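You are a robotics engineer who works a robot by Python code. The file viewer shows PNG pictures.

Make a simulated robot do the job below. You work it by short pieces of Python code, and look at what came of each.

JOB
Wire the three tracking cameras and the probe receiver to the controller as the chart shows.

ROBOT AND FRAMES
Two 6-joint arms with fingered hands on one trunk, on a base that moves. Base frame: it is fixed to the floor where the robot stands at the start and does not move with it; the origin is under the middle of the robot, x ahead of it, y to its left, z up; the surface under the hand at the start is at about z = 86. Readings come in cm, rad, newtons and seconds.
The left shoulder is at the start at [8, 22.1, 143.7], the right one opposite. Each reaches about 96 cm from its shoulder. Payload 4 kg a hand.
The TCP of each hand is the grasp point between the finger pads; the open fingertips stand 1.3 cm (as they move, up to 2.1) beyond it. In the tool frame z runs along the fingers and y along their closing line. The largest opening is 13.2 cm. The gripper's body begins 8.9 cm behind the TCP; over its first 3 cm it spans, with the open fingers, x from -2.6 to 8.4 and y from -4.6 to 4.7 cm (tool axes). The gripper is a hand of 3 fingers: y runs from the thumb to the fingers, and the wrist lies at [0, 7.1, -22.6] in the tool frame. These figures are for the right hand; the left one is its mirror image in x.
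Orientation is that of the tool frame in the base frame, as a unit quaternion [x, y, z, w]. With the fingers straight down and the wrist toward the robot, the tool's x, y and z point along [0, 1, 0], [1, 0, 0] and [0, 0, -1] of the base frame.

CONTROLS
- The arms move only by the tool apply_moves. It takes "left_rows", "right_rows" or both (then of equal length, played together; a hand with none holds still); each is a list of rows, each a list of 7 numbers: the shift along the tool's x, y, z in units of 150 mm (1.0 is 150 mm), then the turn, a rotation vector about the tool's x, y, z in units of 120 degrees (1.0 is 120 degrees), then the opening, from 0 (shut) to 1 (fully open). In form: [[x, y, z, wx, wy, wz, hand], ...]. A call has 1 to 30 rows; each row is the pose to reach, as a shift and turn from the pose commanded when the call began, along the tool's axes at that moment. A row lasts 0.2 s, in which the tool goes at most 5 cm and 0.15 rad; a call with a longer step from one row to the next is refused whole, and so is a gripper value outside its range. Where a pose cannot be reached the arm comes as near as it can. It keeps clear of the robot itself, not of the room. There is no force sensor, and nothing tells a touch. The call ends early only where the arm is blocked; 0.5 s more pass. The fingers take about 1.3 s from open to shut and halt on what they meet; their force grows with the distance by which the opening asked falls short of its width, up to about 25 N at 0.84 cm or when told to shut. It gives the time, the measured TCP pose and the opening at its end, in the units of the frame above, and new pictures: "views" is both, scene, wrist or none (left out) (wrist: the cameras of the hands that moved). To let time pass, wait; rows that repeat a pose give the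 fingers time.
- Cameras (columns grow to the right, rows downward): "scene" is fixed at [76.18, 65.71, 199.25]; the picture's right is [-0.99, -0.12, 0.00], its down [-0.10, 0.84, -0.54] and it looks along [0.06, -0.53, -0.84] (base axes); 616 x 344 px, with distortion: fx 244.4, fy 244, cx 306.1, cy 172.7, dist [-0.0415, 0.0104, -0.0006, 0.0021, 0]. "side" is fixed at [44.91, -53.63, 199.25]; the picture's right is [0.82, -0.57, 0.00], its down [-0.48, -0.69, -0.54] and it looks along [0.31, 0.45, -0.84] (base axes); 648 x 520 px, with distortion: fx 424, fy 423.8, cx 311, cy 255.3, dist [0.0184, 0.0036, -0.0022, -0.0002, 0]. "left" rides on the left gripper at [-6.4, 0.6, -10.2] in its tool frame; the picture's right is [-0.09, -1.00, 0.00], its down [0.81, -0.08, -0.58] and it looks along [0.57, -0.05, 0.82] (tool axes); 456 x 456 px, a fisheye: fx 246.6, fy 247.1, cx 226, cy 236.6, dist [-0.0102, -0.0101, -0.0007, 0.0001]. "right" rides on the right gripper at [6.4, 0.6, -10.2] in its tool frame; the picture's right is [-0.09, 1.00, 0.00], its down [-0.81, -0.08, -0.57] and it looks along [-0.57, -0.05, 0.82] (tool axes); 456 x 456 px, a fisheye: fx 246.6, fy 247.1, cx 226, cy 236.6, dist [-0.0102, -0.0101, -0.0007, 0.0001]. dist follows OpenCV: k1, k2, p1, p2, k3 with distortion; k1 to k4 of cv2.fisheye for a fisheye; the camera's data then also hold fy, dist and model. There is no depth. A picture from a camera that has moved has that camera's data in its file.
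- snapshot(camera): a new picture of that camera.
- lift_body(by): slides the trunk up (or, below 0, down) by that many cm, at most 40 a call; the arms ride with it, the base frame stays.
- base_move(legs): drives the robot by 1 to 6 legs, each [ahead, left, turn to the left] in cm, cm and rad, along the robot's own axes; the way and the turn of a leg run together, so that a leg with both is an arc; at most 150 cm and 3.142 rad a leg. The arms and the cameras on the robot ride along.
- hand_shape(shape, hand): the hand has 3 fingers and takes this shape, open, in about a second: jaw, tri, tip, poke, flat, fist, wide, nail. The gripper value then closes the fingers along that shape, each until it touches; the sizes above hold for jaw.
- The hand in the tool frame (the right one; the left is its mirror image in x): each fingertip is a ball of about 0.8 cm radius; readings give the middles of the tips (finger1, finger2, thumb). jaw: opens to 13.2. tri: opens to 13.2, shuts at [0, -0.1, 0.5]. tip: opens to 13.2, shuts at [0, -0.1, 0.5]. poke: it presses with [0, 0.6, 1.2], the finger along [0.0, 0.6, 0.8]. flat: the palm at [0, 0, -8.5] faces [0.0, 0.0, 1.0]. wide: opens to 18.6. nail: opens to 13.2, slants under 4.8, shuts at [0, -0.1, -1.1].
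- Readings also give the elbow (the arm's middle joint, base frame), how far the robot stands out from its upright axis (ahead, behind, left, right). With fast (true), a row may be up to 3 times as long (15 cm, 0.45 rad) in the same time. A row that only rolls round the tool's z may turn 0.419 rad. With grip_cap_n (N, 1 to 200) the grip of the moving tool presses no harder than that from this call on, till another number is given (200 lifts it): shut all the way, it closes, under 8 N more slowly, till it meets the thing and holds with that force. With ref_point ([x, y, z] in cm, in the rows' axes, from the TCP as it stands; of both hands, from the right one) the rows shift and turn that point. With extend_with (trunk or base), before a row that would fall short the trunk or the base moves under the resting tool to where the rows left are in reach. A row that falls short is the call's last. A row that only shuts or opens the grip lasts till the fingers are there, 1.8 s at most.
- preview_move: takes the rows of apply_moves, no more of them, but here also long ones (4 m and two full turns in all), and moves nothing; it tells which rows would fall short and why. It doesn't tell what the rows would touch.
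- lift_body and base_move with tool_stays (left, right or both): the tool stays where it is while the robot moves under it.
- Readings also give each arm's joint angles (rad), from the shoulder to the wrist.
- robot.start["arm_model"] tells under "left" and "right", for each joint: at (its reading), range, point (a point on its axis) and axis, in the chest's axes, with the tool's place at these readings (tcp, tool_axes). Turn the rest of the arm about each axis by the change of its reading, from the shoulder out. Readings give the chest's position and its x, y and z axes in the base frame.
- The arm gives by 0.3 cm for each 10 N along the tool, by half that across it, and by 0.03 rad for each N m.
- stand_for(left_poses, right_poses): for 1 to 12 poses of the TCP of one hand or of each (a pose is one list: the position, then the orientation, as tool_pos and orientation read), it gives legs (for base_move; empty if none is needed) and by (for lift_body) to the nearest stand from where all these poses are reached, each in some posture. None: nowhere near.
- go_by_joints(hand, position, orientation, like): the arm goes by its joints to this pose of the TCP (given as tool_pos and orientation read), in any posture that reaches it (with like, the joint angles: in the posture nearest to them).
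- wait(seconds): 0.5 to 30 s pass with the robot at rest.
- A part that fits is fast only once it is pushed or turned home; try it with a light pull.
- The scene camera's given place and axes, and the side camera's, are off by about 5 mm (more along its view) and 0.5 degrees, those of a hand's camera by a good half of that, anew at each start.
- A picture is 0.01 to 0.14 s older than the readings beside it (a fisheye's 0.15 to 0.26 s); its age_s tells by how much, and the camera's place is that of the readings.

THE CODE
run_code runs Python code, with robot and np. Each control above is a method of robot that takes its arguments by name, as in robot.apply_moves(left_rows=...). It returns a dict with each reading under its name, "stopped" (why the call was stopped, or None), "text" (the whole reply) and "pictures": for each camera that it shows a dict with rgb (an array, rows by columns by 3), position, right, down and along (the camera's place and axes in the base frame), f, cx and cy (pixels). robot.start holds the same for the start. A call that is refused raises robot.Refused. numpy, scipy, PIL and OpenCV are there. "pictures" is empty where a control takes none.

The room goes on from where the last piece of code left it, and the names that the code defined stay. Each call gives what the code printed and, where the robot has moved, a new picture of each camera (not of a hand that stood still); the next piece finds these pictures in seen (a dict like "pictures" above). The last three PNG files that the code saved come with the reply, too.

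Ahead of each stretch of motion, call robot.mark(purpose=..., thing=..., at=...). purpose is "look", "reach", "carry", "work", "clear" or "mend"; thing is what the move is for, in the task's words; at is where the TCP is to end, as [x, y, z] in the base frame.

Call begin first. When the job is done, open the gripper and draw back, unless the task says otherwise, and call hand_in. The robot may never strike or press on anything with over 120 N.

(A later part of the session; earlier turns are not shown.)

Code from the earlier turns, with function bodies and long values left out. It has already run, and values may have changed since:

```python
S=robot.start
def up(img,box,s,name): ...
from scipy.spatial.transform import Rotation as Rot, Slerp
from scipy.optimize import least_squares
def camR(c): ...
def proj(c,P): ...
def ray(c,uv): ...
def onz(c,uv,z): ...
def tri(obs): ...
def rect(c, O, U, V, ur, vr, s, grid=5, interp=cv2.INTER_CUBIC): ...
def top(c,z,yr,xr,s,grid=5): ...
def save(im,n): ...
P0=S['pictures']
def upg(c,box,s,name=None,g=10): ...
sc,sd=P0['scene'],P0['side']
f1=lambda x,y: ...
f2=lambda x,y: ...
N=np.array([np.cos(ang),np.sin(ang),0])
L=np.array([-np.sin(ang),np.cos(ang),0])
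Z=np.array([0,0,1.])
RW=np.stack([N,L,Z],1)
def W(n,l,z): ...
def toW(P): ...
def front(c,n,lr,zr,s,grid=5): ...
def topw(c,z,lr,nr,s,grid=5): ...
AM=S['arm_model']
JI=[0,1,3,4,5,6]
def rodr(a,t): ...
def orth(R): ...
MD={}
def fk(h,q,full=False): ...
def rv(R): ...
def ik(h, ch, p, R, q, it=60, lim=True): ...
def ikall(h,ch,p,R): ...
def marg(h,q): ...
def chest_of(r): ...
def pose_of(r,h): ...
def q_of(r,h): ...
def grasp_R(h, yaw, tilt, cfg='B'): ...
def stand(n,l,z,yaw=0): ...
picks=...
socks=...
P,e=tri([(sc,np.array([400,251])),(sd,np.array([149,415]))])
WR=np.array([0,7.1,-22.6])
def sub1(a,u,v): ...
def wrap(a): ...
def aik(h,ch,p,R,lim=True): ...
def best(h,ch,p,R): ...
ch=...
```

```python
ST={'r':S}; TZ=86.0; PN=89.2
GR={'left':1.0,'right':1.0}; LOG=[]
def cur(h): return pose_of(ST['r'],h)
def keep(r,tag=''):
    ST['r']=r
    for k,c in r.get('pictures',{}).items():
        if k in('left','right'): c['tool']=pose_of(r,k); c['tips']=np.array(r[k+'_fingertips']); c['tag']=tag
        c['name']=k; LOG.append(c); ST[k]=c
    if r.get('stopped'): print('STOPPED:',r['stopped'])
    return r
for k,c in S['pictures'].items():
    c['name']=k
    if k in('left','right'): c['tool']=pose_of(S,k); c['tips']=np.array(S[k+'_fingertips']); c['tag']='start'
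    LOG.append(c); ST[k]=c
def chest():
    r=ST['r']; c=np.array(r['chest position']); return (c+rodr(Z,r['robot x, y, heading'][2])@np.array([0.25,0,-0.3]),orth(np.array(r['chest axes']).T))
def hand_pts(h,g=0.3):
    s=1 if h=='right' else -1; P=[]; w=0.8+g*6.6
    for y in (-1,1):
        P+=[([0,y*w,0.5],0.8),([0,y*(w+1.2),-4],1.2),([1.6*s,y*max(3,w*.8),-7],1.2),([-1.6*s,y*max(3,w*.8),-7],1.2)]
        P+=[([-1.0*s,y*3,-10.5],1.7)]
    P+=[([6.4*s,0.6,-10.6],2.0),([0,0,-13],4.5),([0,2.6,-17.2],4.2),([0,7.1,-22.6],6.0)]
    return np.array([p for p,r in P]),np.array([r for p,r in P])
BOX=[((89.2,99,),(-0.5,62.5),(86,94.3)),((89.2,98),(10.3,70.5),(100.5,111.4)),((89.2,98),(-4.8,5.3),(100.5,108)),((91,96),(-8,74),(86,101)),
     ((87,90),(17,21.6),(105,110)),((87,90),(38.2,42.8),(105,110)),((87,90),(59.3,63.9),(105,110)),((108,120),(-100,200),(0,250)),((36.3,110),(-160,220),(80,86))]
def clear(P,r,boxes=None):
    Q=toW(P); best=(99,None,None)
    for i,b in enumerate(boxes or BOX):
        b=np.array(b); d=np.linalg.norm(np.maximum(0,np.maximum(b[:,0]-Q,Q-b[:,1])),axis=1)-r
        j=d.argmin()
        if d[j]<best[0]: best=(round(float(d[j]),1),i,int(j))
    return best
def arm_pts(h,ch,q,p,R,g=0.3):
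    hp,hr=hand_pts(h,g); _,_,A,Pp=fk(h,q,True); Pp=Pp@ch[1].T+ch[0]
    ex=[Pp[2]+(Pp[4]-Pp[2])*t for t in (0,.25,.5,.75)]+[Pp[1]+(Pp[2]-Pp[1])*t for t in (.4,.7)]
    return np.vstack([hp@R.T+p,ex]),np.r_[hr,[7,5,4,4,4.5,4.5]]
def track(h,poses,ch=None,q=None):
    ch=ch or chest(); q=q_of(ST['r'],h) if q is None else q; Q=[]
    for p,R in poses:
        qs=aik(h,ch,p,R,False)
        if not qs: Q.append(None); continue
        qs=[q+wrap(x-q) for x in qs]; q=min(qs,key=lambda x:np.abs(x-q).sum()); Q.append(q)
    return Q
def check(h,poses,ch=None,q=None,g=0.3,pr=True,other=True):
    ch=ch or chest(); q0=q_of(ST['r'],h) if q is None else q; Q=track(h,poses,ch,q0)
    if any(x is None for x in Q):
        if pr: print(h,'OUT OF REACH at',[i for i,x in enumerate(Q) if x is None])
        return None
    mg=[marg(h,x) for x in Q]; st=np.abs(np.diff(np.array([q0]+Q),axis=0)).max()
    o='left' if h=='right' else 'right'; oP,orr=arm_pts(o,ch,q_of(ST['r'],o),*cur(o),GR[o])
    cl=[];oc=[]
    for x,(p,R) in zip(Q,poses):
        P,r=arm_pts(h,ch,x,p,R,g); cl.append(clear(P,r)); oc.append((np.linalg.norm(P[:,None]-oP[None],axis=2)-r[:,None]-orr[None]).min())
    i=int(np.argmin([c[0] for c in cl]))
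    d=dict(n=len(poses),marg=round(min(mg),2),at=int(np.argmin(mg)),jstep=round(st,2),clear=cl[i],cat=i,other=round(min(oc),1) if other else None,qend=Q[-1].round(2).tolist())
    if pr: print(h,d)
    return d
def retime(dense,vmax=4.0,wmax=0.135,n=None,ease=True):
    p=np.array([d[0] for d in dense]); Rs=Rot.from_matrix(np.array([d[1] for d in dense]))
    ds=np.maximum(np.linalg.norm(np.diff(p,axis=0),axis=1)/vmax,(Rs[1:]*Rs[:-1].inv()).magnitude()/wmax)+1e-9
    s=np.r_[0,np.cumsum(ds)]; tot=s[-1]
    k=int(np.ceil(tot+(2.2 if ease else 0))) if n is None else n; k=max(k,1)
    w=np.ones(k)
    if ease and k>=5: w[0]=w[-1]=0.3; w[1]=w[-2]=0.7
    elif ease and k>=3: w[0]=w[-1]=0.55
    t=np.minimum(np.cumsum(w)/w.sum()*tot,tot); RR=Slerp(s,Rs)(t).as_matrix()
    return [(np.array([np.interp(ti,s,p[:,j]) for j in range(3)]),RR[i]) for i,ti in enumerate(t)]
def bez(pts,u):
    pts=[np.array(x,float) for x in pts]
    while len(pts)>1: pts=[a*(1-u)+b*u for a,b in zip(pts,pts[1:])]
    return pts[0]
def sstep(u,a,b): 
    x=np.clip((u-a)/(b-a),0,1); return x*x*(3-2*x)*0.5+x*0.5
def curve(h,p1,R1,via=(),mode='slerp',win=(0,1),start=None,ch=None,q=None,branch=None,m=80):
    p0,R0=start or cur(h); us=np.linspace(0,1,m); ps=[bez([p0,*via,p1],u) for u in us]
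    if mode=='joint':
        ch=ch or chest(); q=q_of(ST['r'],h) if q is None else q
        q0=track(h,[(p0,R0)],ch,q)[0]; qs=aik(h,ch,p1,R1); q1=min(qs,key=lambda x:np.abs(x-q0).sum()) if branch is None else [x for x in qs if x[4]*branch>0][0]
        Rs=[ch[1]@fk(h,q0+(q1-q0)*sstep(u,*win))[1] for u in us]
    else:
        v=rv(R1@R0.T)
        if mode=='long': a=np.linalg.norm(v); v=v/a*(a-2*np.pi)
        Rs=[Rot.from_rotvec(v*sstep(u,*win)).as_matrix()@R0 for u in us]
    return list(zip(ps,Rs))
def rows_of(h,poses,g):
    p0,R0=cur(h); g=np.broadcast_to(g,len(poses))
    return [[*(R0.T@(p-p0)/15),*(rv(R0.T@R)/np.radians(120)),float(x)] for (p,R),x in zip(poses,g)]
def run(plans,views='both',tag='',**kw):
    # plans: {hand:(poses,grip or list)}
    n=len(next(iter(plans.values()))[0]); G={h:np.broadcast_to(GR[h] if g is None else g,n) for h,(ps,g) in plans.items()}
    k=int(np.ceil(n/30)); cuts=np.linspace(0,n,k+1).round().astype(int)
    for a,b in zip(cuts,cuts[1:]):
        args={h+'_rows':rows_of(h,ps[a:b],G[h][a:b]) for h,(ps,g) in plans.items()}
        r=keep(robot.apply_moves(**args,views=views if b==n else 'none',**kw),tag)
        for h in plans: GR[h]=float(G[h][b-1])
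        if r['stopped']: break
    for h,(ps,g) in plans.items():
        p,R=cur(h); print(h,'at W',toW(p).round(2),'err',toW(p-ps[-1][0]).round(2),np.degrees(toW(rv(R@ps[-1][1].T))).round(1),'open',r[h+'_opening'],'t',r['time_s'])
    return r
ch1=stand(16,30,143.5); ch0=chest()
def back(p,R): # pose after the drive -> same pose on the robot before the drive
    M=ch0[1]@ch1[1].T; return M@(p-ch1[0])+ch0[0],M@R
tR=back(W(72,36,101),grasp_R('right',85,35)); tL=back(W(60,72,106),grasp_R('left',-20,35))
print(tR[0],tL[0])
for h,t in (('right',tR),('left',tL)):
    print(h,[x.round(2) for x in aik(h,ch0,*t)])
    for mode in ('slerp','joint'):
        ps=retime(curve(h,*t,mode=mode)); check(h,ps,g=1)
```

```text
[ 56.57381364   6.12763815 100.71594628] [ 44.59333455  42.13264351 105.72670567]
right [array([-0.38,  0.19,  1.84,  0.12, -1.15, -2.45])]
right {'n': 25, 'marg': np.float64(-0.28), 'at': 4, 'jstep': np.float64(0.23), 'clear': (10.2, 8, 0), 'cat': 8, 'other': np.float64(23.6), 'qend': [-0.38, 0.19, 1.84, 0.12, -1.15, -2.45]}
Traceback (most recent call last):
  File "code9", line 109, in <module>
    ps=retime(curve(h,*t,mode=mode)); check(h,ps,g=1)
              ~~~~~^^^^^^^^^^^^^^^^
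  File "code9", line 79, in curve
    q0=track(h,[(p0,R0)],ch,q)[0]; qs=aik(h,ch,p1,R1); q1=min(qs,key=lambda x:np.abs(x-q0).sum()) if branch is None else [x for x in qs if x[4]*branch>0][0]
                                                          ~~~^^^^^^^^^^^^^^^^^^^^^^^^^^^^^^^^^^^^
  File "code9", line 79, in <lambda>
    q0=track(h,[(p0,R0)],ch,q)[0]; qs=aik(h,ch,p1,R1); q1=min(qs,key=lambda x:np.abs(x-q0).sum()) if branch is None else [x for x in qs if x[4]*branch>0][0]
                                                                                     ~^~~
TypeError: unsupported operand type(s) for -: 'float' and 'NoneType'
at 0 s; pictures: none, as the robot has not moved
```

```python
def chest():
    r=ST['r']; c=np.array(r['chest position']); return (c+rodr(Z,r['robot x, y, heading'][2])@np.array([0.48,0,-0.38]),orth(np.array(r['chest axes']).T))
def curve(h,p1,R1,via=(),mode='slerp',win=(0,1),start=None,ch=None,q=None,branch=None,m=80):
    p0,R0=start or cur(h); us=np.linspace(0,1,m); ps=[bez([p0,*via,p1],u) for u in us]
    if mode=='joint':
        ch=ch or chest(); q=q_of(ST['r'],h) if q is None else q
        q0=track(h,[(p0,R0)],ch,q)[0]
        if q0 is None: q0=q
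        qs=aik(h,ch,p1,R1); q1=min(qs,key=lambda x:np.abs(x-q0).sum()) if branch is None else [x for x in qs if x[4]*branch>0][0]
        Rs=[ch[1]@fk(h,q0+(q1-q0)*sstep(u,*win))[1] for u in us]
        e0=rv(R0@Rs[0].T); e1=rv(R1@Rs[-1].T)
        Rs=[Rot.from_rotvec(e0*(1-u)+e1*u).as_matrix()@R for u,R in zip(us,Rs)]
    else:
        v=rv(R1@R0.T)
        if mode=='long': a=np.linalg.norm(v); v=v/a*(a-2*np.pi)
        Rs=[Rot.from_rotvec(v*sstep(u,*win)).as_matrix()@R0 for u in us]
    return list(zip(ps,Rs))
ch0=chest()
for h,t in (('right',tR),('left',tL)):
    print(h,[x.round(2) for x in aik(h,ch0,*t)])
    for mode in ('slerp','joint'):
        ps=retime(curve(h,*t,mode=mode)); check(h,ps,g=1)
        print(robot.preview_move(**{h+'_rows':rows_of(h,ps,1)})['text'][:500])
```

```text
right [array([-0.38,  0.19,  1.85,  0.11, -1.15, -2.44])]
right {'n': 25, 'marg': np.float64(-0.29), 'at': 4, 'jstep': np.float64(0.3), 'clear': (10.2, 8, 0), 'cat': 8, 'other': np.float64(23.5), 'qend': [-0.38, 0.19, 1.85, 0.11, -1.15, -2.44]}
right hand would fall short: row 2, 3, 4, 5, 6, 7, 8, 9, 10, 11, 12, 13, 14, 15, 16, 17, 18, 19, 20, 21, 22, 23, 24, 25 (row 2: joint 3 at its end (1 is at the shoulder); short by 0.9 cm and 0.087 rad; another posture of the arm reaches the last pose; with extend_with the robot looks for a place from which the rows are in reach)
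right fingertips at the last pose, as now bent (base frame): [[48.8, 5.9, 99.8], [48.9, 7.8, 101.2], [63.7, 5.5, 100.6]]
right {'n': 27, 'marg': np.float64(-0.27), 'at': 3, 'jstep': np.float64(0.36), 'clear': (6.9, 8, 0), 'cat': 12, 'other': np.float64(23.5), 'qend': [-0.38, 0.19, 1.85, 0.11, -1.15, -2.44]}
right hand would fall short: row 2, 3, 4, 5, 6, 7, 8, 9, 10, 11, 12, 13, 14, 15, 16, 17, 18, 19, 20, 21, 22, 23, 24, 25, 26, 27 (row 2: joint 3 at its end (1 is at the shoulder); short by 1.0 cm and 0.105 rad; another posture of the arm reaches the last pose; with extend_with the robot looks for a place from which the rows are in reach)
right fingertips at the last pose, as now bent (base frame): [[48.8, 5.9, 99.8], [48.9, 7.8, 101.2], [63.7, 5.5, 100.6]]
left [array([ 0.69, -0.13,  2.38,  0.05, -1.36, -2.37])]
left {'n': 16, 'marg': np.float64(-0.04), 'at': 1, 'jstep': np.float64(0.16), 'clear': (8.4, 8, 0), 'cat': 0, 'other': np.float64(32.2), 'qend': [0.69, -0.13, 2.38, 0.05, -1.36, -2.37]}
left hand would fall short: row 1, 2, 3 (row 1: joint 5 at its end (1 is at the shoulder); short by 0.7 cm and 0.017 rad; another posture of the arm reaches the last pose; with extend_with the robot looks for a place from which the rows are in reach)
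left fingertips at the last pose, as now bent (base frame): [[41.2, 35.3, 104.7], [43.1, 34.6, 106.1], [47.2, 49.0, 105.5]]
left {'n': 17, 'marg': np.float64(-0.03), 'at': 1, 'jstep': np.float64(0.15), 'clear': (8.3, 8, 0), 'cat': 0, 'other': np.float64(32.4), 'qend': [0.69, -0.13, 2.38, 0.05, -1.36, -2.37]}
left hand would fall short: row 2 (row 2: joint 5 at its end (1 is at the shoulder); short by 1.9 cm and 0.087 rad; another posture of the arm reaches the last pose; with extend_with the robot looks for a place from which the rows are in reach)
left fingertips at the last pose, as now bent (base frame): [[41.2, 35.3, 104.7], [43.1, 34.6, 106.1], [47.2, 49.0, 105.5]]
at 0 s; pictures: scene, side
```

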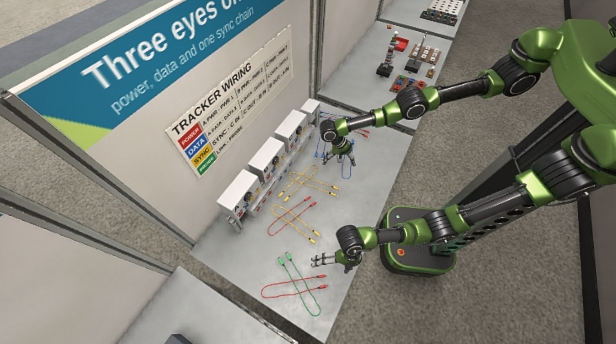

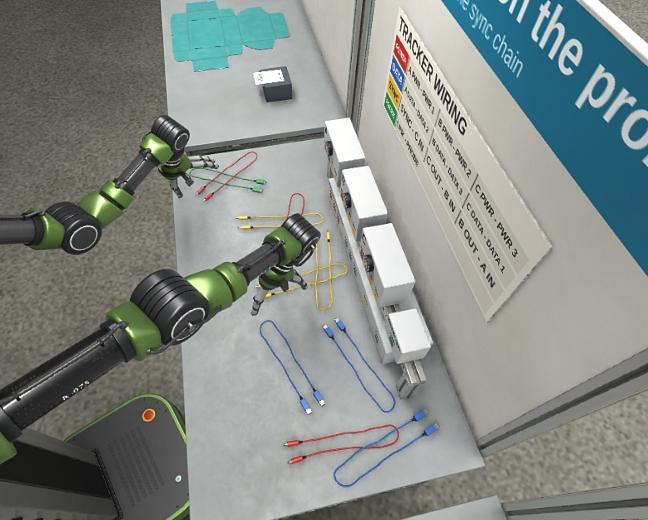

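```python
def wcurve(h,p1,R1,via=(),win=(0,1),start=None,ch=None,q=None,branch=None,m=60,q1=None):
    p0,R0=start or cur(h); ch=ch or chest(); q=q_of(ST['r'],h) if q is None else q
    q0=track(h,[(p0,R0)],ch,q)[0]
    if q0 is None: q0=q
    if q1 is None:
        qs=aik(h,ch,p1,R1); q1=min(qs,key=lambda x:np.abs(x-q0).sum()) if branch is None else [x for x in qs if x[4]*branch>0][0]
    us=np.linspace(0,1,m); out=[]; x=q0.copy()
    for u in us:
        x[3:]=q0[3:]+(q1[3:]-q0[3:])*sstep(u,*win); p=bez([p0,*via,p1],u); pc=ch[1].T@(p-ch[0])
        for _ in range(30):
            pp,RR,A,Pp=fk(h,x,True); e=pc-pp
            if np.linalg.norm(e)<0.005: break
            J=np.cross(A[:3],pp-Pp[:3]).T; d=J.T@np.linalg.solve(J@J.T+4*np.eye(3),e); x[:3]+=d*min(1,0.2/np.abs(d).max()); x[2]=max(x[2],0.15)
        out.append((ch[1]@pp+ch[0],ch[1]@RR))
    e0=rv(R0@out[0][1].T); e1=rv(R1@out[-1][1].T); d0=p0-out[0][0]; d1=p1-out[-1][0]
    return [(p+d0*(1-u)+d1*u,Rot.from_rotvec(e0*(1-u)+e1*u).as_matrix()@R) for u,(p,R) in zip(us,out)]
PL={}
for h,t in (('right',tR),('left',tL)):
    d=wcurve(h,*t); ps=retime(d); check(h,ps,g=1); PL[h]=d
    print(robot.preview_move(**{h+'_rows':rows_of(h,ps,1)})['text'][:500])
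```

```text
right OUT OF REACH at [0, 1, 2, 3, 4, 5, 6, 7, 8, 9, 10, 11, 12, 13, 14, 15, 16, 17, 18, 19, 20, 21, 22, 23, 24, 58, 59, 60, 61, 62, 63, 64, 65, 66, 67, 68, 69, 70, 71, 72, 73, 74, 75, 76, 77, 78, 79, 80, 81, 82, 83, 84, 87, 88, 89, 90, 91, 92, 93, 94, 95, 96, 97, 98, 99, 100, 101, 102, 103, 104, 105, 106, 107, 108, 109, 110, 111, 172, 173, 174, 175, 176, 177, 178, 179, 180, 181, 182, 183, 184, 185, 186, 187, 188, 189, 190, 191, 237, 238, 239, 240, 241, 242, 243, 244, 245, 246, 247, 248, 249, 250, 251, 252, 253, 254, 255, 256, 257, 258, 259, 260, 261, 262, 263, 264, 265, 266, 267, 268, 269, 270, 271, 272, 275, 276, 277, 278, 279, 280, 281, 282, 283, 284, 308, 309, 310, 311, 312, 313, 314, 315, 316, 317, 318, 319, 320, 321, 322, 323, 324, 325, 326, 327, 328, 329, 330, 331, 332, 333, 334, 335, 336, 337, 338, 339, 340, 341, 342, 343, 344, 345, 346, 347, 348, 349, 350, 351, 352, 353, 354, 355, 356, 357, 358, 359, 360, 361, 362, 363, 364, 365, 366, 367, 395, 396, 397, 398, 399, 400, 401, 402, 403, 404, 405, 406, 407, 421, 422, 423, 424, 425, 426, 427, 428, 429, 430, 431, 432, 433, 434, 435, 436, 437, 438, 439, 440, 441, 442, 443, 444, 445, 446, 447, 448, 449, 450, 509, 510, 511, 512, 513, 514, 515, 516, 517, 518, 519, 520, 521, 522, 523, 524, 525, 526, 527, 528, 529, 530, 531, 582, 583, 584, 585, 586, 587, 588, 589, 590, 591, 592, 593, 594, 595, 596, 597, 598, 599, 600, 601, 602, 603, 604, 605, 606, 607, 608, 609, 651, 652, 653, 654, 655, 656, 657, 658, 659, 660, 661, 662, 663, 664, 665, 666, 667, 668, 669, 670, 671, 672, 673, 674, 675, 676, 677, 678, 679, 680, 681, 682, 683, 684, 685, 686, 687, 688, 719, 720, 721, 722, 723, 724, 725, 726, 727, 728, 729, 730, 731, 732, 733, 734, 735, 736, 737, 738, 739, 740, 741, 742, 743, 744, 745, 746, 747, 748, 749, 750, 751,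 752, 753, 754, 755, 756, 757, 758, 759, 760, 761, 762, 763, 764, 765, 766, 767, 768, 769, 770, 771, 772, 773, 774, 775, 776, 777, 778, 779, 780, 781, 782, 783, 784, 785, 786, 787, 788, 789, 790, 791, 792, 793, 794, 795, 796, 797, 798, 799, 800, 801, 802, 803, 804, 805, 806, 807, 808, 809, 810, 811, 812, 813, 814, 815, 816, 817, 818, 819, 820, 821, 822, 823, 824, 825, 826, 827, 828, 829, 830, 831, 832, 833, 834, 835, 836, 837, 838, 839, 840, 841, 842, 843, 844, 845, 846, 847, 848, 849, 850, 851, 852, 853, 854, 855, 856, 857, 858, 859, 860, 861, 862, 863, 874, 875, 876, 877, 878, 879, 880, 881, 882, 883, 884, 885, 886, 887, 888, 889, 890, 891, 892, 893, 894, 895, 896, 897, 898, 899, 900, 901, 902, 903, 904, 905, 906, 907, 908, 909, 910, 911, 912, 913, 914, 915, 916, 917, 918, 919, 920, 921, 922, 923, 924, 925, 926, 927, 928, 929, 930, 931, 932, 933, 934, 935, 936, 937, 938, 939, 940, 941, 942, 943, 944, 945, 946, 947, 960, 961, 962, 963, 964, 965, 966, 967, 968, 969, 970, 971, 972, 973, 974, 975, 976, 977, 978, 979, 980, 981, 982, 983, 984, 985, 986, 987, 988, 989, 990, 991, 992, 993, 994, 995, 996, 997, 998, 999, 1000, 1001, 1002, 1003, 1004, 1005, 1006, 1007, 1008, 1009, 1010, 1011, 1012, 1013, 1014, 1015, 1016, 1017, 1018, 1019, 1020, 1021, 1022, 1023, 1024, 1025, 1026, 1027, 1028, 1071, 1072, 1073, 1074, 1075, 1076, 1077, 1078, 1079, 1080, 1081, 1082, 1083, 1084, 1085, 1086, 1087, 1088, 1089, 1090, 1091, 1092, 1093, 1094, 1095, 1096, 1097, 1098, 1099, 1100, 1101, 1102, 1103, 1104, 1105, 1106, 1107, 1108, 1109, 1143, 1144, 1145, 1146, 1147, 1148, 1149, 1150, 1151, 1152, 1153, 1154, 1155, 1156, 1157, 1158, 1159, 1160, 1161, 1162, 1163, 1164, 1165, 1166, 1167, 1168, 1169, 1170, 1171, 1172, 1173, 1174, 1175, 1176, 1177, 1178, 1179, 1180, 1181, 1182, 1183, 1184, 1185, 1186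, 1187, 1210, 1211, 1212, 1213, 1214, 1215, 1216, 1217, 1218, 1219, 1220, 1221, 1222, 1223, 1224, 1225, 1226, 1227, 1228, 1229, 1230, 1231, 1232, 1233, 1234, 1235, 1236, 1237, 1238, 1239, 1240, 1241, 1242, 1243, 1244, 1245, 1246, 1247, 1248, 1249, 1250, 1251, 1252, 1253, 1254, 1255, 1256, 1257, 1258, 1259, 1260, 1261, 1262, 1263, 1264, 1265, 1266, 1267, 1268, 1269, 1270, 1271, 1272, 1273, 1274, 1275, 1276, 1277, 1278, 1279, 1280, 1281, 1282, 1283, 1284, 1285, 1286, 1287, 1288, 1289, 1290, 1291, 1292, 1293, 1294, 1295, 1296, 1297, 1298, 1299, 1300, 1301, 1302, 1303, 1304, 1305, 1306, 1307, 1308, 1309, 1310, 1311, 1312, 1313, 1314, 1315, 1316, 1317, 1318, 1319, 1320, 1321, 1322, 1323, 1324, 1325, 1326, 1327, 1328, 1329, 1330, 1331, 1332, 1333, 1334, 1335, 1336, 1337, 1338, 1339, 1340, 1341, 1342, 1343, 1344, 1345, 1346, 1347, 1348, 1349, 1350, 1351, 1352, 1353, 1354, 1355, 1356, 1357, 1358, 1359, 1360, 1361, 1362, 1363, 1364, 1365, 1366, 1367, 1368, 1369, 1370, 1371, 1372, 1373, 1374, 1375, 1376, 1377, 1378, 1379, 1380, 1381, 1382, 1383, 1384, 1385, 1386, 1387, 1388, 1389, 1390, 1391, 1392, 1393, 1394, 1395, 1396, 1397, 1398, 1399, 1400, 1401, 1402, 1403, 1404, 1405, 1406, 1407, 1408, 1409, 1410, 1411, 1412, 1413, 1414, 1415, 1416, 1417, 1418, 1419, 1420, 1421, 1422, 1423, 1424, 1425, 1426, 1427, 1428, 1429, 1430, 1431, 1432, 1433, 1434, 1435, 1436, 1437, 1438, 1439, 1440, 1441, 1442, 1443, 1444, 1445, 1446, 1447, 1448, 1449, 1450, 1451, 1452, 1453, 1454, 1455, 1456, 1457, 1458, 1459, 1460, 1461, 1462, 1463, 1464, 1465, 1466, 1467, 1468, 1469, 1470, 1471, 1472, 1473, 1474, 1475, 1476, 1477, 1478, 1479, 1480, 1481, 1482, 1483, 1484, 1485, 1486, 1487, 1488, 1489, 1490, 1491, 1492, 1493, 1494, 1495, 1496, 1497, 1498, 1499, 1500, 1501, 1502, 1503, 1504, 1505, 1506, 1507, 1508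, 1509, 1510, 1511, 1512, 1513, 1514, 1515, 1516, 1517, 1518, 1519, 1520, 1521, 1522, 1523, 1524, 1525, 1526, 1527, 1528, 1529, 1530, 1531, 1532, 1533, 1534, 1535, 1536, 1537, 1538, 1539, 1540, 1541, 1542, 1543, 1544, 1545, 1546, 1547, 1548, 1549, 1550, 1551, 1552, 1553, 1554, 1555, 1556, 1557, 1558, 1559, 1560, 1561, 1562, 1563, 1564, 1565, 1566, 1567, 1568, 1569, 1570, 1571, 1572, 1573, 1574, 1575, 1576, 1577, 1578, 1579, 1580, 1581, 1582, 1583, 1584, 1585, 1586, 1587, 1588, 1589, 1590, 1591, 1592, 1593, 1594, 1595, 1596, 1597, 1598, 1599, 1600, 1601, 1602, 1603, 1604, 1605, 1606, 1607, 1626, 1627, 1628, 1629, 1630, 1631, 1632, 1633, 1634, 1635, 1636, 1637, 1638, 1639, 1640, 1641, 1642, 1643, 1644, 1645, 1646, 1647, 1648, 1649, 1650, 1651, 1652, 1653, 1654, 1655, 1656, 1657, 1658, 1659, 1660, 1661, 1662, 1663, 1664, 1665, 1666, 1667, 1668, 1669, 1670, 1671, 1672, 1673, 1674, 1675, 1676, 1677, 1678, 1679, 1680, 1681, 1682, 1683, 1684, 1702, 1703, 1704, 1705, 1706, 1707, 1708, 1709, 1710, 1711, 1712, 1713, 1714, 1715, 1716, 1717, 1718, 1719, 1720, 1721, 1722, 1723, 1724, 1725, 1726, 1727, 1728, 1729, 1730, 1731, 1732, 1733, 1734, 1735, 1736, 1737, 1738, 1739, 1740, 1741, 1742, 1743, 1744, 1745, 1746, 1747, 1748, 1749, 1750, 1751, 1752, 1753, 1754, 1755, 1756, 1757, 1758, 1759, 1760, 1761, 1762]
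Traceback (most recent call last):
  File "code11", line 21, in <module>
    print(robot.preview_move(**{h+'_rows':rows_of(h,ps,1)})['text'][:500])
          ~~~~~~~~~~~~~~~~~~^^^^^^^^^^^^^^^^^^^^^^^^^^^^^^^
Refused: Expecting ',' delimiter: line 1 column 200001 (char 200000)
at 0 s; pictures: none, as the robot has not moved
```

```python
from math import comb
def vrodr(a,t):
    K=np.array([[0,-a[2],a[1]],[a[2],0,-a[0]],[-a[1],a[0],0]]); return np.eye(3)+np.sin(t)[:,None,None]*K+(1-np.cos(t))[:,None,None]*(K@K)
def vfk(h,Q,ch):
    m=MD[h]; n=len(Q); R=np.broadcast_to(ch[1],(n,3,3)); t=np.broadcast_to(ch[0],(n,3)); Pp=[]
    for i in range(6):
        Pp.append(R@m['pt'][i]+t); Ri=vrodr(m['ax'][i],Q[:,i]-m['q0'][i]); ti=m['pt'][i]-Ri@m['pt'][i]
        t=np.einsum('nij,nj->ni',R,ti)+t; R=R@Ri
    return R@m['p']+t,R@m['R'],np.stack(Pp,1)
BX=np.array(BOX,float)
def vclear(P,r):
    Q=(P@RW)[...,None,:]; d=np.maximum(BX[:,:,0]-Q,Q-BX[:,:,1]); o=np.linalg.norm(np.maximum(0,d),axis=-1)+np.minimum(d.max(-1),0)
    return o.min(-1)-r
def wcurve(h,p1,R1,via=(),start=None,ch=None,q=None,branch=None,q1=None,g=0.3,wp=0.25,cl=4.0,deg=5,other=True,hold=0.0):
    p0,R0=start or cur(h); ch=ch or chest(); q=q_of(ST['r'],h) if q is None else q
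    q0=track(h,[(p0,R0)],ch,q)[0]
    if q0 is None: q0=q
    if q1 is None:
        qs=aik(h,ch,p1,R1); q1=min(qs,key=lambda x:np.abs(x-q0).sum()) if branch is None else [x for x in qs if x[4]*branch>0][0]
    def basis(us): return np.array([[comb(deg,k)*u**k*(1-u)**(deg-k) for k in range(deg+1)] for u in us])
    us=np.linspace(0,1,25); B=basis(us); des=np.array([bez([p0,*via,p1],u) for u in us]); hp,hr=hand_pts(h,g); rg=MD[h]['rg']
    o='left' if h=='right' else 'right'; oP,orr=arm_pts(o,ch,q_of(ST['r'],o),*cur(o),GR[o]); rr=np.r_[hr,7,5,4,4]
    def ev(Q):
        p,R,Pp=vfk(h,Q,ch); P=np.einsum('nij,kj->nki',R,hp)+p[:,None]
        P=np.concatenate([P,np.stack([Pp[:,2]+(Pp[:,4]-Pp[:,2])*t for t in (0,.25,.5,.75)],1)],1); return p,R,P
    _,_,Pe=ev(np.array([q0,q1])); ce=vclear(Pe,rr); me=np.minimum(np.array([q0,q1])-rg[:,0],rg[:,1]-np.array([q0,q1]))
    need=np.minimum(cl,np.minimum(ce[0][None]+us[:,None]*25,ce[1][None]+(1-us[:,None])*25))
    nm=np.minimum(0.18,np.minimum(me[0][None]+us[:,None]*0.8,me[1][None]+(1-us[:,None])*0.8))
    C0=q0+(q1-q0)*np.linspace(0,1,deg+1)[:,None]
    def res(x):
        C=C0.copy(); C[1:-1]+=x.reshape(-1,6); Q=B@C; p,R,P=ev(Q)
        r=[(wp*(p-des)).ravel(),(np.diff(Q,axis=0)*6).ravel(),(np.diff(R,axis=0)*8).ravel(),(np.diff(Q,2,axis=0)*20).ravel(),
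           (60*np.maximum(0,nm-np.minimum(Q-rg[:,0],rg[:,1]-Q))).ravel(),(2.5*np.maximum(0,need-vclear(P,rr))).ravel()]
        if other: r.append((1.0*np.maximum(0,5-(np.linalg.norm(P[:,:,None]-oP,axis=-1)-rr[:,None]-orr).min(-1))).ravel())
        return np.concatenate(r)
    x=least_squares(res,np.zeros((deg-1)*6),max_nfev=30).x
    C=C0.copy(); C[1:-1]+=x.reshape(-1,6); us=np.linspace(0,1,80); ps,Rs,_=vfk(h,basis(us)@C,ch)
    e0=rv(R0@Rs[0].T); e1=rv(R1@Rs[-1].T); d0=p0-ps[0]; d1=p1-ps[-1]
    return [(p+d0*(1-u)+d1*u,Rot.from_rotvec(e0*(1-u)+e1*u).as_matrix()@R) for u,p,R in zip(us,ps,Rs)]
def pv(h,ps):
    t=robot.preview_move(**{h+'_rows':rows_of(h,ps[:30],GR[h])})['text']; print('preview:',t.split('\n')[0][:300])
PL={}
for h,t in (('right',tR),('left',tL)):
    d=wcurve(h,*t,g=1); ps=retime(d); check(h,ps[:60],g=1); PL[h]=d; pv(h,ps); print(np.array([toW(p) for p,R in ps[::4]]).round(0).tolist())
```

```text
right {'n': 26, 'marg': np.float64(-0.06), 'at': 0, 'jstep': np.float64(0.18), 'clear': (4.4, 8, 0), 'cat': 6, 'other': np.float64(23.5), 'qend': [-0.38, 0.19, 1.85, 0.11, -1.15, -2.44]}
preview: right hand would fall short: row 3, 4, 5, 6, 7, 8, 9, 10, 11, 12, 13, 14, 15, 16, 17, 18, 19, 20, 21, 22, 23, 24, 25, 26 (row 3: joint 3 at its end (1 is at the shoulder); short by 1.2 cm and 0.105 rad; another posture of the arm reaches the last pose; with extend_with the robot looks for a place fr
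[[65.0, 21.0, 98.0], [67.0, 24.0, 95.0], [64.0, 24.0, 96.0], [59.0, 24.0, 99.0], [56.0, 24.0, 100.0], [53.0, 26.0, 100.0], [50.0, 27.0, 101.0]]
left {'n': 17, 'marg': np.float64(0.0), 'at': 0, 'jstep': np.float64(0.14), 'clear': (7.8, 8, 0), 'cat': 1, 'other': np.float64(32.3), 'qend': [0.69, -0.13, 2.38, 0.05, -1.36, -2.37]}
preview: every row is in reach
[[47.0, 67.0, 99.0], [42.0, 65.0, 100.0], [36.0, 62.0, 102.0], [30.0, 58.0, 104.0], [25.0, 56.0, 106.0]]
at 0 s; pictures: scene, side
```

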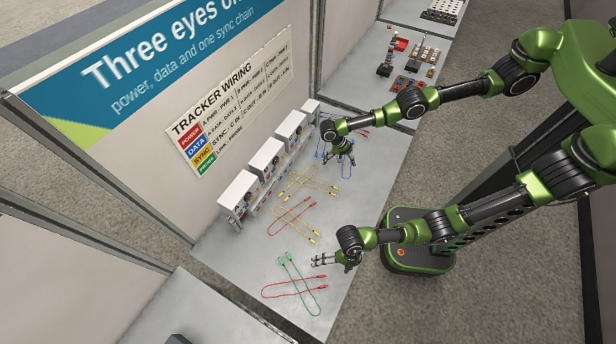

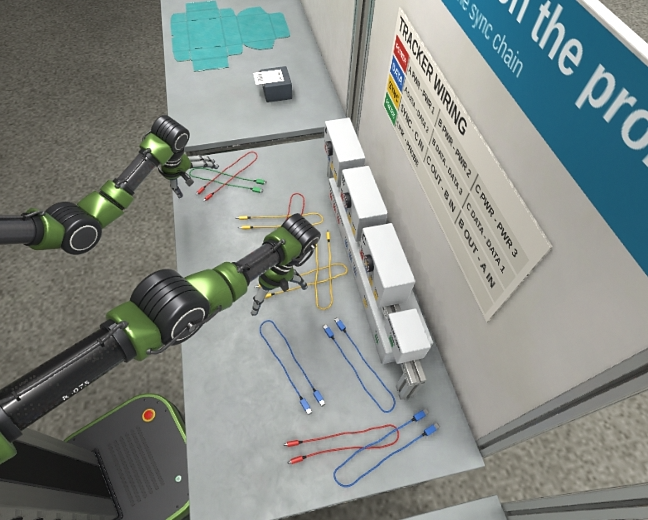

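```python
import inspect
_w=wcurve; _track=track
def wcurve(h,p1,R1,via=(),start=None,ch=None,q=None,branch=None,q1=None,g=0.3,wp=0.35,cl=4.0,deg=5,other=True):
    p0,R0=start or cur(h); ch=ch or chest(); q0=q_of(ST['r'],h) if q is None else q
    if start is not None: q0=track(h,[(p0,R0)],ch,q0)[0]
    if q1 is None:
        qs=aik(h,ch,p1,R1); q1=min(qs,key=lambda x:np.abs(x-q0).sum()) if branch is None else [x for x in qs if x[4]*branch>0][0]
    def basis(us): return np.array([[comb(deg,k)*u**k*(1-u)**(deg-k) for k in range(deg+1)] for u in us])
    us=np.linspace(0,1,25); B=basis(us); des=np.array([bez([p0,*via,p1],u) for u in us]); hp,hr=hand_pts(h,g); rg=MD[h]['rg']
    o='left' if h=='right' else 'right'; oP,orr=arm_pts(o,ch,q_of(ST['r'],o),*cur(o),GR[o]); rr=np.r_[hr,7,5,4,4]
    def ev(Q):
        p,R,Pp=vfk(h,Q,ch); P=np.einsum('nij,kj->nki',R,hp)+p[:,None]
        P=np.concatenate([P,np.stack([Pp[:,2]+(Pp[:,4]-Pp[:,2])*t for t in (0,.25,.5,.75)],1)],1); return p,R,P
    _,_,Pe=ev(np.array([q0,q1])); ce=vclear(Pe,rr); me=np.minimum(np.array([q0,q1])-rg[:,0],rg[:,1]-np.array([q0,q1]))
    need=np.minimum(cl,np.minimum(ce[0][None]+us[:,None]*25,ce[1][None]+(1-us[:,None])*25))
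    nm=np.minimum(np.array([.18,.18,.45,.18,.18,.18]),np.minimum(me[0][None]+us[:,None]*1.5,me[1][None]+(1-us[:,None])*1.5))
    C0=q0+(q1-q0)*np.linspace(0,1,deg+1)[:,None]
    def res(x):
        C=C0.copy(); C[1:-1]+=x.reshape(-1,6); Q=B@C; p,R,P=ev(Q)
        r=[(wp*(p-des)).ravel(),(np.diff(Q,axis=0)*6).ravel(),(np.diff(R,axis=0)*8).ravel(),(np.diff(Q,2,axis=0)*20).ravel(),
           (60*np.maximum(0,nm-np.minimum(Q-rg[:,0],rg[:,1]-Q))).ravel(),(2.5*np.maximum(0,need-vclear(P,rr))).ravel()]
        if other: r.append((1.0*np.maximum(0,5-(np.linalg.norm(P[:,:,None]-oP,axis=-1)-rr[:,None]-orr).min(-1))).ravel())
        return np.concatenate(r)
    x=least_squares(res,np.zeros((deg-1)*6),max_nfev=30).x
    C=C0.copy(); C[1:-1]+=x.reshape(-1,6); us=np.linspace(0,1,80); ps,Rs,_=vfk(h,basis(us)@C,ch)
    e0=rv(R0@Rs[0].T); e1=rv(R1@Rs[-1].T); d0=p0-ps[0]; d1=p1-ps[-1]
    return [(p+d0*(1-u)+d1*u,Rot.from_rotvec(e0*(1-u)+e1*u).as_matrix()@R) for u,p,R in zip(us,ps,Rs)]
d=wcurve('right',*tR,g=1,cl=7); ps=retime(d); check('right',ps[:60],g=1); PL['right']=d; pv('right',ps); print(np.array([toW(p) for p,R in ps[::3]]).round(0).tolist())
```

```text
right OUT OF REACH at [2, 3]
preview: every row is in reach
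[[65.0, 21.0, 98.0], [67.0, 23.0, 97.0], [67.0, 24.0, 97.0], [66.0, 25.0, 98.0], [64.0, 25.0, 99.0], [61.0, 24.0, 100.0], [57.0, 24.0, 100.0], [54.0, 25.0, 100.0], [52.0, 26.0, 101.0], [50.0, 27.0, 101.0]]
at 0 s; pictures: scene, side
```

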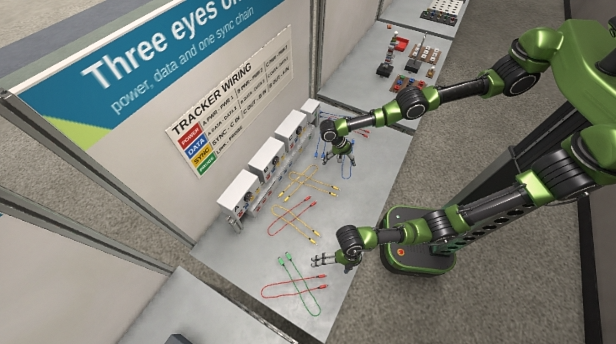

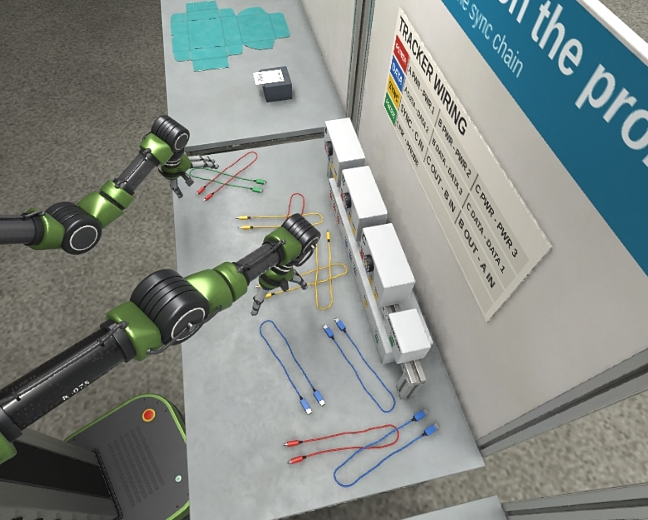

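```python
robot.mark(purpose='reach',thing='yellow sync lead',at=tR[0].round(1).tolist())
r=keep(robot.hand_shape(shape='tip',hand='right')); print(r['right_fingertips'])
r=keep(robot.hand_shape(shape='nail',hand='left')); print(r['left_fingertips'])
a=retime(PL['right']); b=retime(PL['left'],n=len(a)); n=len(a)
g=np.interp(np.arange(n),[0,10,n],[1,0.2,0.2])
r=run({'right':(a,g),'left':(b,g)},tag='ready'); print(r['text'])
```

```text
[[1.23, 7.47, 0.54], [-1.22, 7.43, 0.51], [0.01, -7.51, 0.45]]
[[-1.24, 7.39, 0.52], [1.16, 7.33, 0.53], [-0.08, -7.52, 0.41]]
right at W [65.62 24.8  98.09] err [15.62 -2.37 -2.63] [-25.9  68.6 -91. ] open 2.56 t 5.3
left at W [ 39.45  63.48 101.06] err [14.21  7.56 -4.67] [-29.5 -12.5  57.8] open 2.58 t 5.3
time_s: 5.3
left_tool_pos: [60.61, 43.73, 101.06]
left_orientation: [0.852, 0.387, 0.319, 0.152]
left_opening: 2.58
left_shape: nail
left_fingertips: [[-1.21, 2.14, -1.04], [1.18, 2.04, -1.03], [0.01, -2.19, -1.24]]
left_joint angles: [0.393, 0.253, 0.0, 1.831, -0.339, -1.758, -1.07]
left_elbow: [19.84, 27.14, 108.15]
right_tool_pos: [70.12, -2.0, 98.09]
right_orientation: [0.242, 0.91, 0.316, -0.116]
right_opening: 2.56
right_shape: tip
right_fingertips: [[1.21, 2.14, 0.41], [-1.2, 2.1, 0.44], [-0.05, -2.2, 0.41]]
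right_joint angles: [-0.157, 1.216, 0.0, 0.021, 0.105, -1.607, -1.044]
right_elbow: [43.86, -16.41, 134.06]
right hand out of reach, approached as far as the arm can: row 11 (row 11: joint 3 at its end (1 is at the shoulder); short by 0.6 cm and 0.07 rad)
left joints allow a turn about the tool's z of: [1.745, -0.524]
right joints allow a turn about the tool's z of: [0.0, 0.0]
trunk travel left (down, up): [-68.9, 15.1]
robot x, y, heading: [-0.05, -0.1, 0.001]
stands out: [80.6, 29.0, 49.6, 30.2]
chest position: [0.43, 0.07, 143.54]
chest axes: [[1.0, 0.0, -0.0034], [0.0, 1.0, -0.0008], [0.0034, 0.0008, 1.0]]
at 5 s; pictures: scene, right, left, side
```

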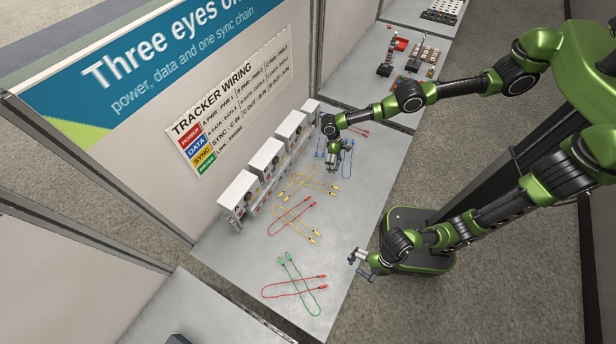

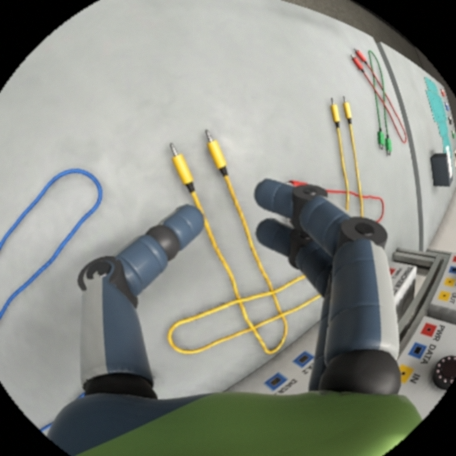

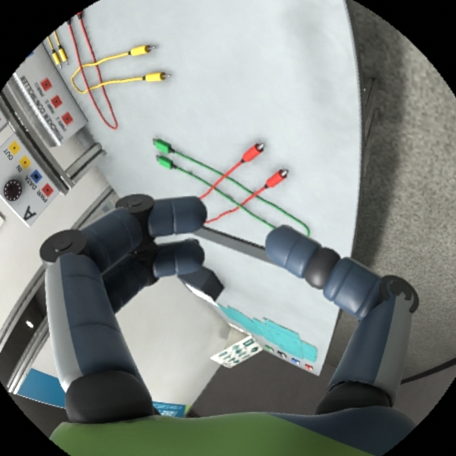

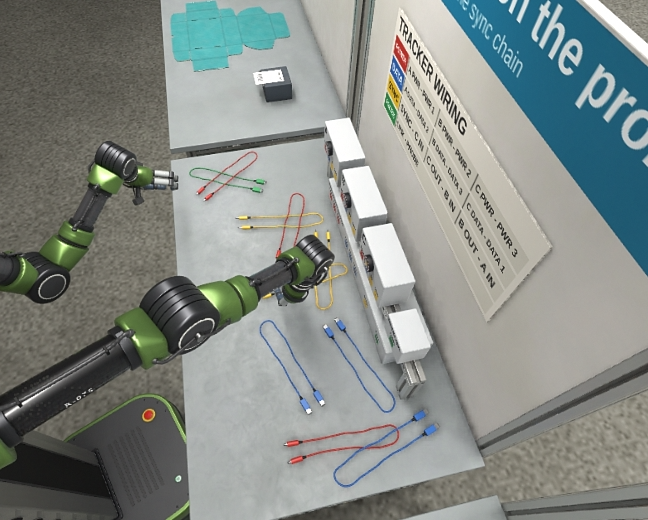

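```python
RB=0.83
PLUG={'Y':dict(w=1.0,t=1.0,Lb=2.8,pin=1.3,pw=0.35,pt=0.35,round=True),'R':dict(w=1.1,t=1.1,Lb=2.8,pin=0.95,pw=0.55,pt=0.55,round=True),
      'B':dict(w=1.6,t=0.8,Lb=2.8,pin=1.2,pw=1.2,pt=0.45,round=False),'G':dict(w=1.9,t=1.0,Lb=2.8,pin=0.8,pw=1.35,pt=0.45,round=False)}
def psi_of(kind): return np.arcsin(1.2/(PLUG[kind]['w']+2*RB-0.06))
def pinch_R(h,yaw,th=55,psi=0.46,roll=0):
    a=np.radians(yaw); t=np.radians(th); d=np.cos(a)*N+np.sin(a)*L
    z=np.sin(t)*d-np.cos(t)*Z; e=np.cos(t)*d+np.sin(t)*Z; sg=1 if h=='right' else -1
    s=sg*np.cross(z,e); x=sg*(np.cos(psi)*e-np.sin(psi)*s)
    return rodr(d,np.radians(roll))@np.stack([x,np.cross(z,x),z],1)
def pinch_pt(h): return np.array([-0.6 if h=='right' else 0.6,-0.04,0.43])
for th in (55,45):
 for st in [(12,30,143),(16,30,135),(16,30,143),(20,30,150),(16,30,157),(16,50,143),(16,50,155),(16,10,150)]:
  ch=stand(*st); print(th,'stand',st)
  for h in ('right','left'):
    print('  ',h,' '.join('%s:%.1f'%(k,best(h,ch,W(n,l,87.2),pinch_R(h,y,th))) for k,(n,l,y) in picks.items()).replace('-1.0','-'),'|',' '.join('%s:%.1f'%(k,best(h,ch,W(*v),pinch_R(h,0,th))) for k,v in socks.items()).replace('-1.0','-'))
upg(ST['right'],(60,160,456,456),3,'a.png',g=0); upg(ST['left'],(0,150,456,456),3,'b.png',g=0)
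save(np.vstack([front(ST['right'],89.2,(75,20),(114,84),24),front(ST['left'],89.2,(75,20),(114,84),24)]),'c.png')
```

```text
55 stand (12, 30, 143)
   right R1:- G:- Y1:- R2:- Y2:- Y3:- B1:- B2:0.8 R3:- B3:- | P1:- D2:1.0 PROBE:0.8 APWR:- BIN:0.9 LINK:0.5
   left R1:- G:0.1 Y1:0.1 R2:- Y2:0.4 Y3:- B1:- B2:- R3:- B3:- | P1:0.8 D2:1.1 PROBE:- APWR:0.4 BIN:0.7 LINK:-
55 stand (16, 30, 135)
   right R1:- G:- Y1:- R2:- Y2:- Y3:- B1:- B2:0.6 R3:0.1 B3:- | P1:0.5 D2:0.9 PROBE:0.6 APWR:- BIN:0.7 LINK:0.3
   left R1:- G:- Y1:- R2:- Y2:0.5 Y3:- B1:- B2:0.6 R3:- B3:- | P1:0.6 D2:0.9 PROBE:0.8 APWR:0.2 BIN:0.5 LINK:0.9
55 stand (16, 30, 143)
   right R1:- G:- Y1:- R2:- Y2:- Y3:- B1:- B2:0.8 R3:0.3 B3:- | P1:- D2:1.1 PROBE:0.8 APWR:- BIN:0.9 LINK:0.4
   left R1:- G:0.0 Y1:0.0 R2:- Y2:0.5 Y3:- B1:- B2:0.4 R3:- B3:- | P1:0.7 D2:1.0 PROBE:0.3 APWR:0.4 BIN:0.7 LINK:0.7
55 stand (20, 30, 150)
   right R1:- G:- Y1:- R2:- Y2:- Y3:- B1:- B2:0.7 R3:0.5 B3:- | P1:- D2:1.1 PROBE:0.9 APWR:- BIN:1.0 LINK:0.5
   left R1:0.1 G:0.1 Y1:0.2 R2:0.1 Y2:0.6 Y3:- B1:- B2:- R3:- B3:- | P1:0.8 D2:1.2 PROBE:- APWR:0.4 BIN:0.8 LINK:0.6
55 stand (16, 30, 157)
   right R1:- G:- Y1:- R2:- Y2:- Y3:- B1:- B2:0.5 R3:- B3:- | P1:- D2:- PROBE:0.6 APWR:- BIN:1.1 LINK:0.7
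   left R1:0.4 G:0.4 Y1:- R2:- Y2:- Y3:- B1:- B2:- R3:- B3:- | P1:0.5 D2:0.5 PROBE:- APWR:0.6 BIN:1.0 LINK:-
55 stand (16, 50, 143)
   right R1:- G:0.4 Y1:- R2:0.6 Y2:- Y3:0.0 B1:- B2:1.0 R3:- B3:- | P1:1.1 D2:0.9 PROBE:0.6 APWR:1.0 BIN:0.6 LINK:0.3
   left R1:- G:0.3 Y1:- R2:0.2 Y2:- Y3:- B1:- B2:- R3:- B3:- | P1:1.0 D2:0.8 PROBE:- APWR:0.6 BIN:0.9 LINK:-
55 stand (16, 50, 155)
   right R1:- G:- Y1:- R2:- Y2:- Y3:- B1:- B2:1.1 R3:- B3:- | P1:- D2:0.8 PROBE:- APWR:0.8 BIN:0.9 LINK:0.6
   left R1:0.0 G:0.6 Y1:- R2:- Y2:- Y3:- B1:- B2:- R3:- B3:- | P1:0.8 D2:- PROBE:- APWR:0.8 BIN:1.0 LINK:-
55 stand (16, 10, 150)
   right R1:- G:- Y1:- R2:- Y2:- Y3:- B1:- B2:0.5 R3:0.3 B3:- | P1:- D2:- PROBE:1.0 APWR:- BIN:0.4 LINK:0.8
   left R1:- G:- Y1:0.4 R2:- Y2:0.5 Y3:- B1:- B2:0.5 R3:- B3:- | P1:- D2:0.9 PROBE:0.9 APWR:0.5 BIN:0.6 LINK:1.1
45 stand (12, 30, 143)
   right R1:- G:- Y1:- R2:- Y2:- Y3:- B1:- B2:0.9 R3:0.4 B3:- | P1:- D2:0.9 PROBE:0.7 APWR:- BIN:0.8 LINK:0.3
   left R1:- G:0.0 Y1:0.1 R2:- Y2:0.4 Y3:- B1:- B2:- R3:- B3:- | P1:0.6 D2:0.9 PROBE:- APWR:0.3 BIN:0.6 LINK:-
45 stand (16, 30, 135)
   right R1:- G:- Y1:- R2:0.4 Y2:- Y3:- B1:- B2:0.6 R3:0.2 B3:- | P1:- D2:0.8 PROBE:0.4 APWR:- BIN:0.5 LINK:0.1
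   left R1:- G:- Y1:- R2:- Y2:0.3 Y3:- B1:- B2:0.5 R3:- B3:- | P1:0.4 D2:0.7 PROBE:0.7 APWR:0.1 BIN:0.3 LINK:0.8
45 stand (16, 30, 143)
   right R1:- G:- Y1:- R2:- Y2:- Y3:0.0 B1:- B2:0.8 R3:0.3 B3:- | P1:- D2:1.0 PROBE:0.6 APWR:- BIN:0.7 LINK:0.3
   left R1:- G:- Y1:0.1 R2:- Y2:0.3 Y3:0.0 B1:- B2:- R3:- B3:- | P1:0.6 D2:0.9 PROBE:- APWR:0.2 BIN:0.5 LINK:0.5
45 stand (20, 30, 150)
   right R1:- G:- Y1:- R2:- Y2:- Y3:0.2 B1:- B2:0.9 R3:0.5 B3:- | P1:- D2:1.1 PROBE:0.7 APWR:- BIN:0.8 LINK:0.4
   left R1:0.2 G:0.1 Y1:0.2 R2:0.0 Y2:0.4 Y3:0.2 B1:- B2:- R3:- B3:- | P1:0.7 D2:1.0 PROBE:- APWR:0.3 BIN:0.6 LINK:0.5
45 stand (16, 30, 157)
   right R1:- G:- Y1:- R2:- Y2:- Y3:- B1:- B2:0.9 R3:- B3:- | P1:- D2:- PROBE:0.6 APWR:- BIN:1.0 LINK:0.6
   left R1:0.4 G:0.4 Y1:0.5 R2:- Y2:- Y3:- B1:- B2:- R3:- B3:- | P1:0.5 D2:0.5 PROBE:- APWR:0.5 BIN:0.8 LINK:-
45 stand (16, 50, 143)
   right R1:- G:0.6 Y1:- R2:0.4 Y2:- Y3:0.0 B1:- B2:1.0 R3:- B3:- | P1:1.0 D2:0.7 PROBE:0.5 APWR:0.8 BIN:0.5 LINK:0.2
   left R1:- G:0.2 Y1:- R2:0.1 Y2:- Y3:- B1:- B2:- R3:- B3:- | P1:0.8 D2:0.8 PROBE:- APWR:0.4 BIN:0.7 LINK:-
45 stand (16, 50, 155)
   right R1:- G:0.3 Y1:- R2:0.3 Y2:- Y3:- B1:- B2:1.1 R3:- B3:- | P1:- D2:0.8 PROBE:- APWR:0.7 BIN:0.7 LINK:0.5
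   left R1:0.0 G:0.5 Y1:- R2:- Y2:- Y3:- B1:- B2:- R3:- B3:- | P1:0.8 D2:- PROBE:- APWR:0.7 BIN:1.0 LINK:-
45 stand (16, 10, 150)
   right R1:- G:- Y1:- R2:- Y2:- Y3:- B1:- B2:0.3 R3:0.3 B3:- | P1:- D2:- PROBE:1.0 APWR:- BIN:- LINK:0.6
   left R1:0.3 G:- Y1:0.5 R2:- Y2:0.4 Y3:0.2 B1:- B2:0.5 R3:- B3:- | P1:- D2:0.8 PROBE:0.8 APWR:0.4 BIN:0.4 LINK:0.9
at 5 s; pictures: a.png, b.png, c.png
```

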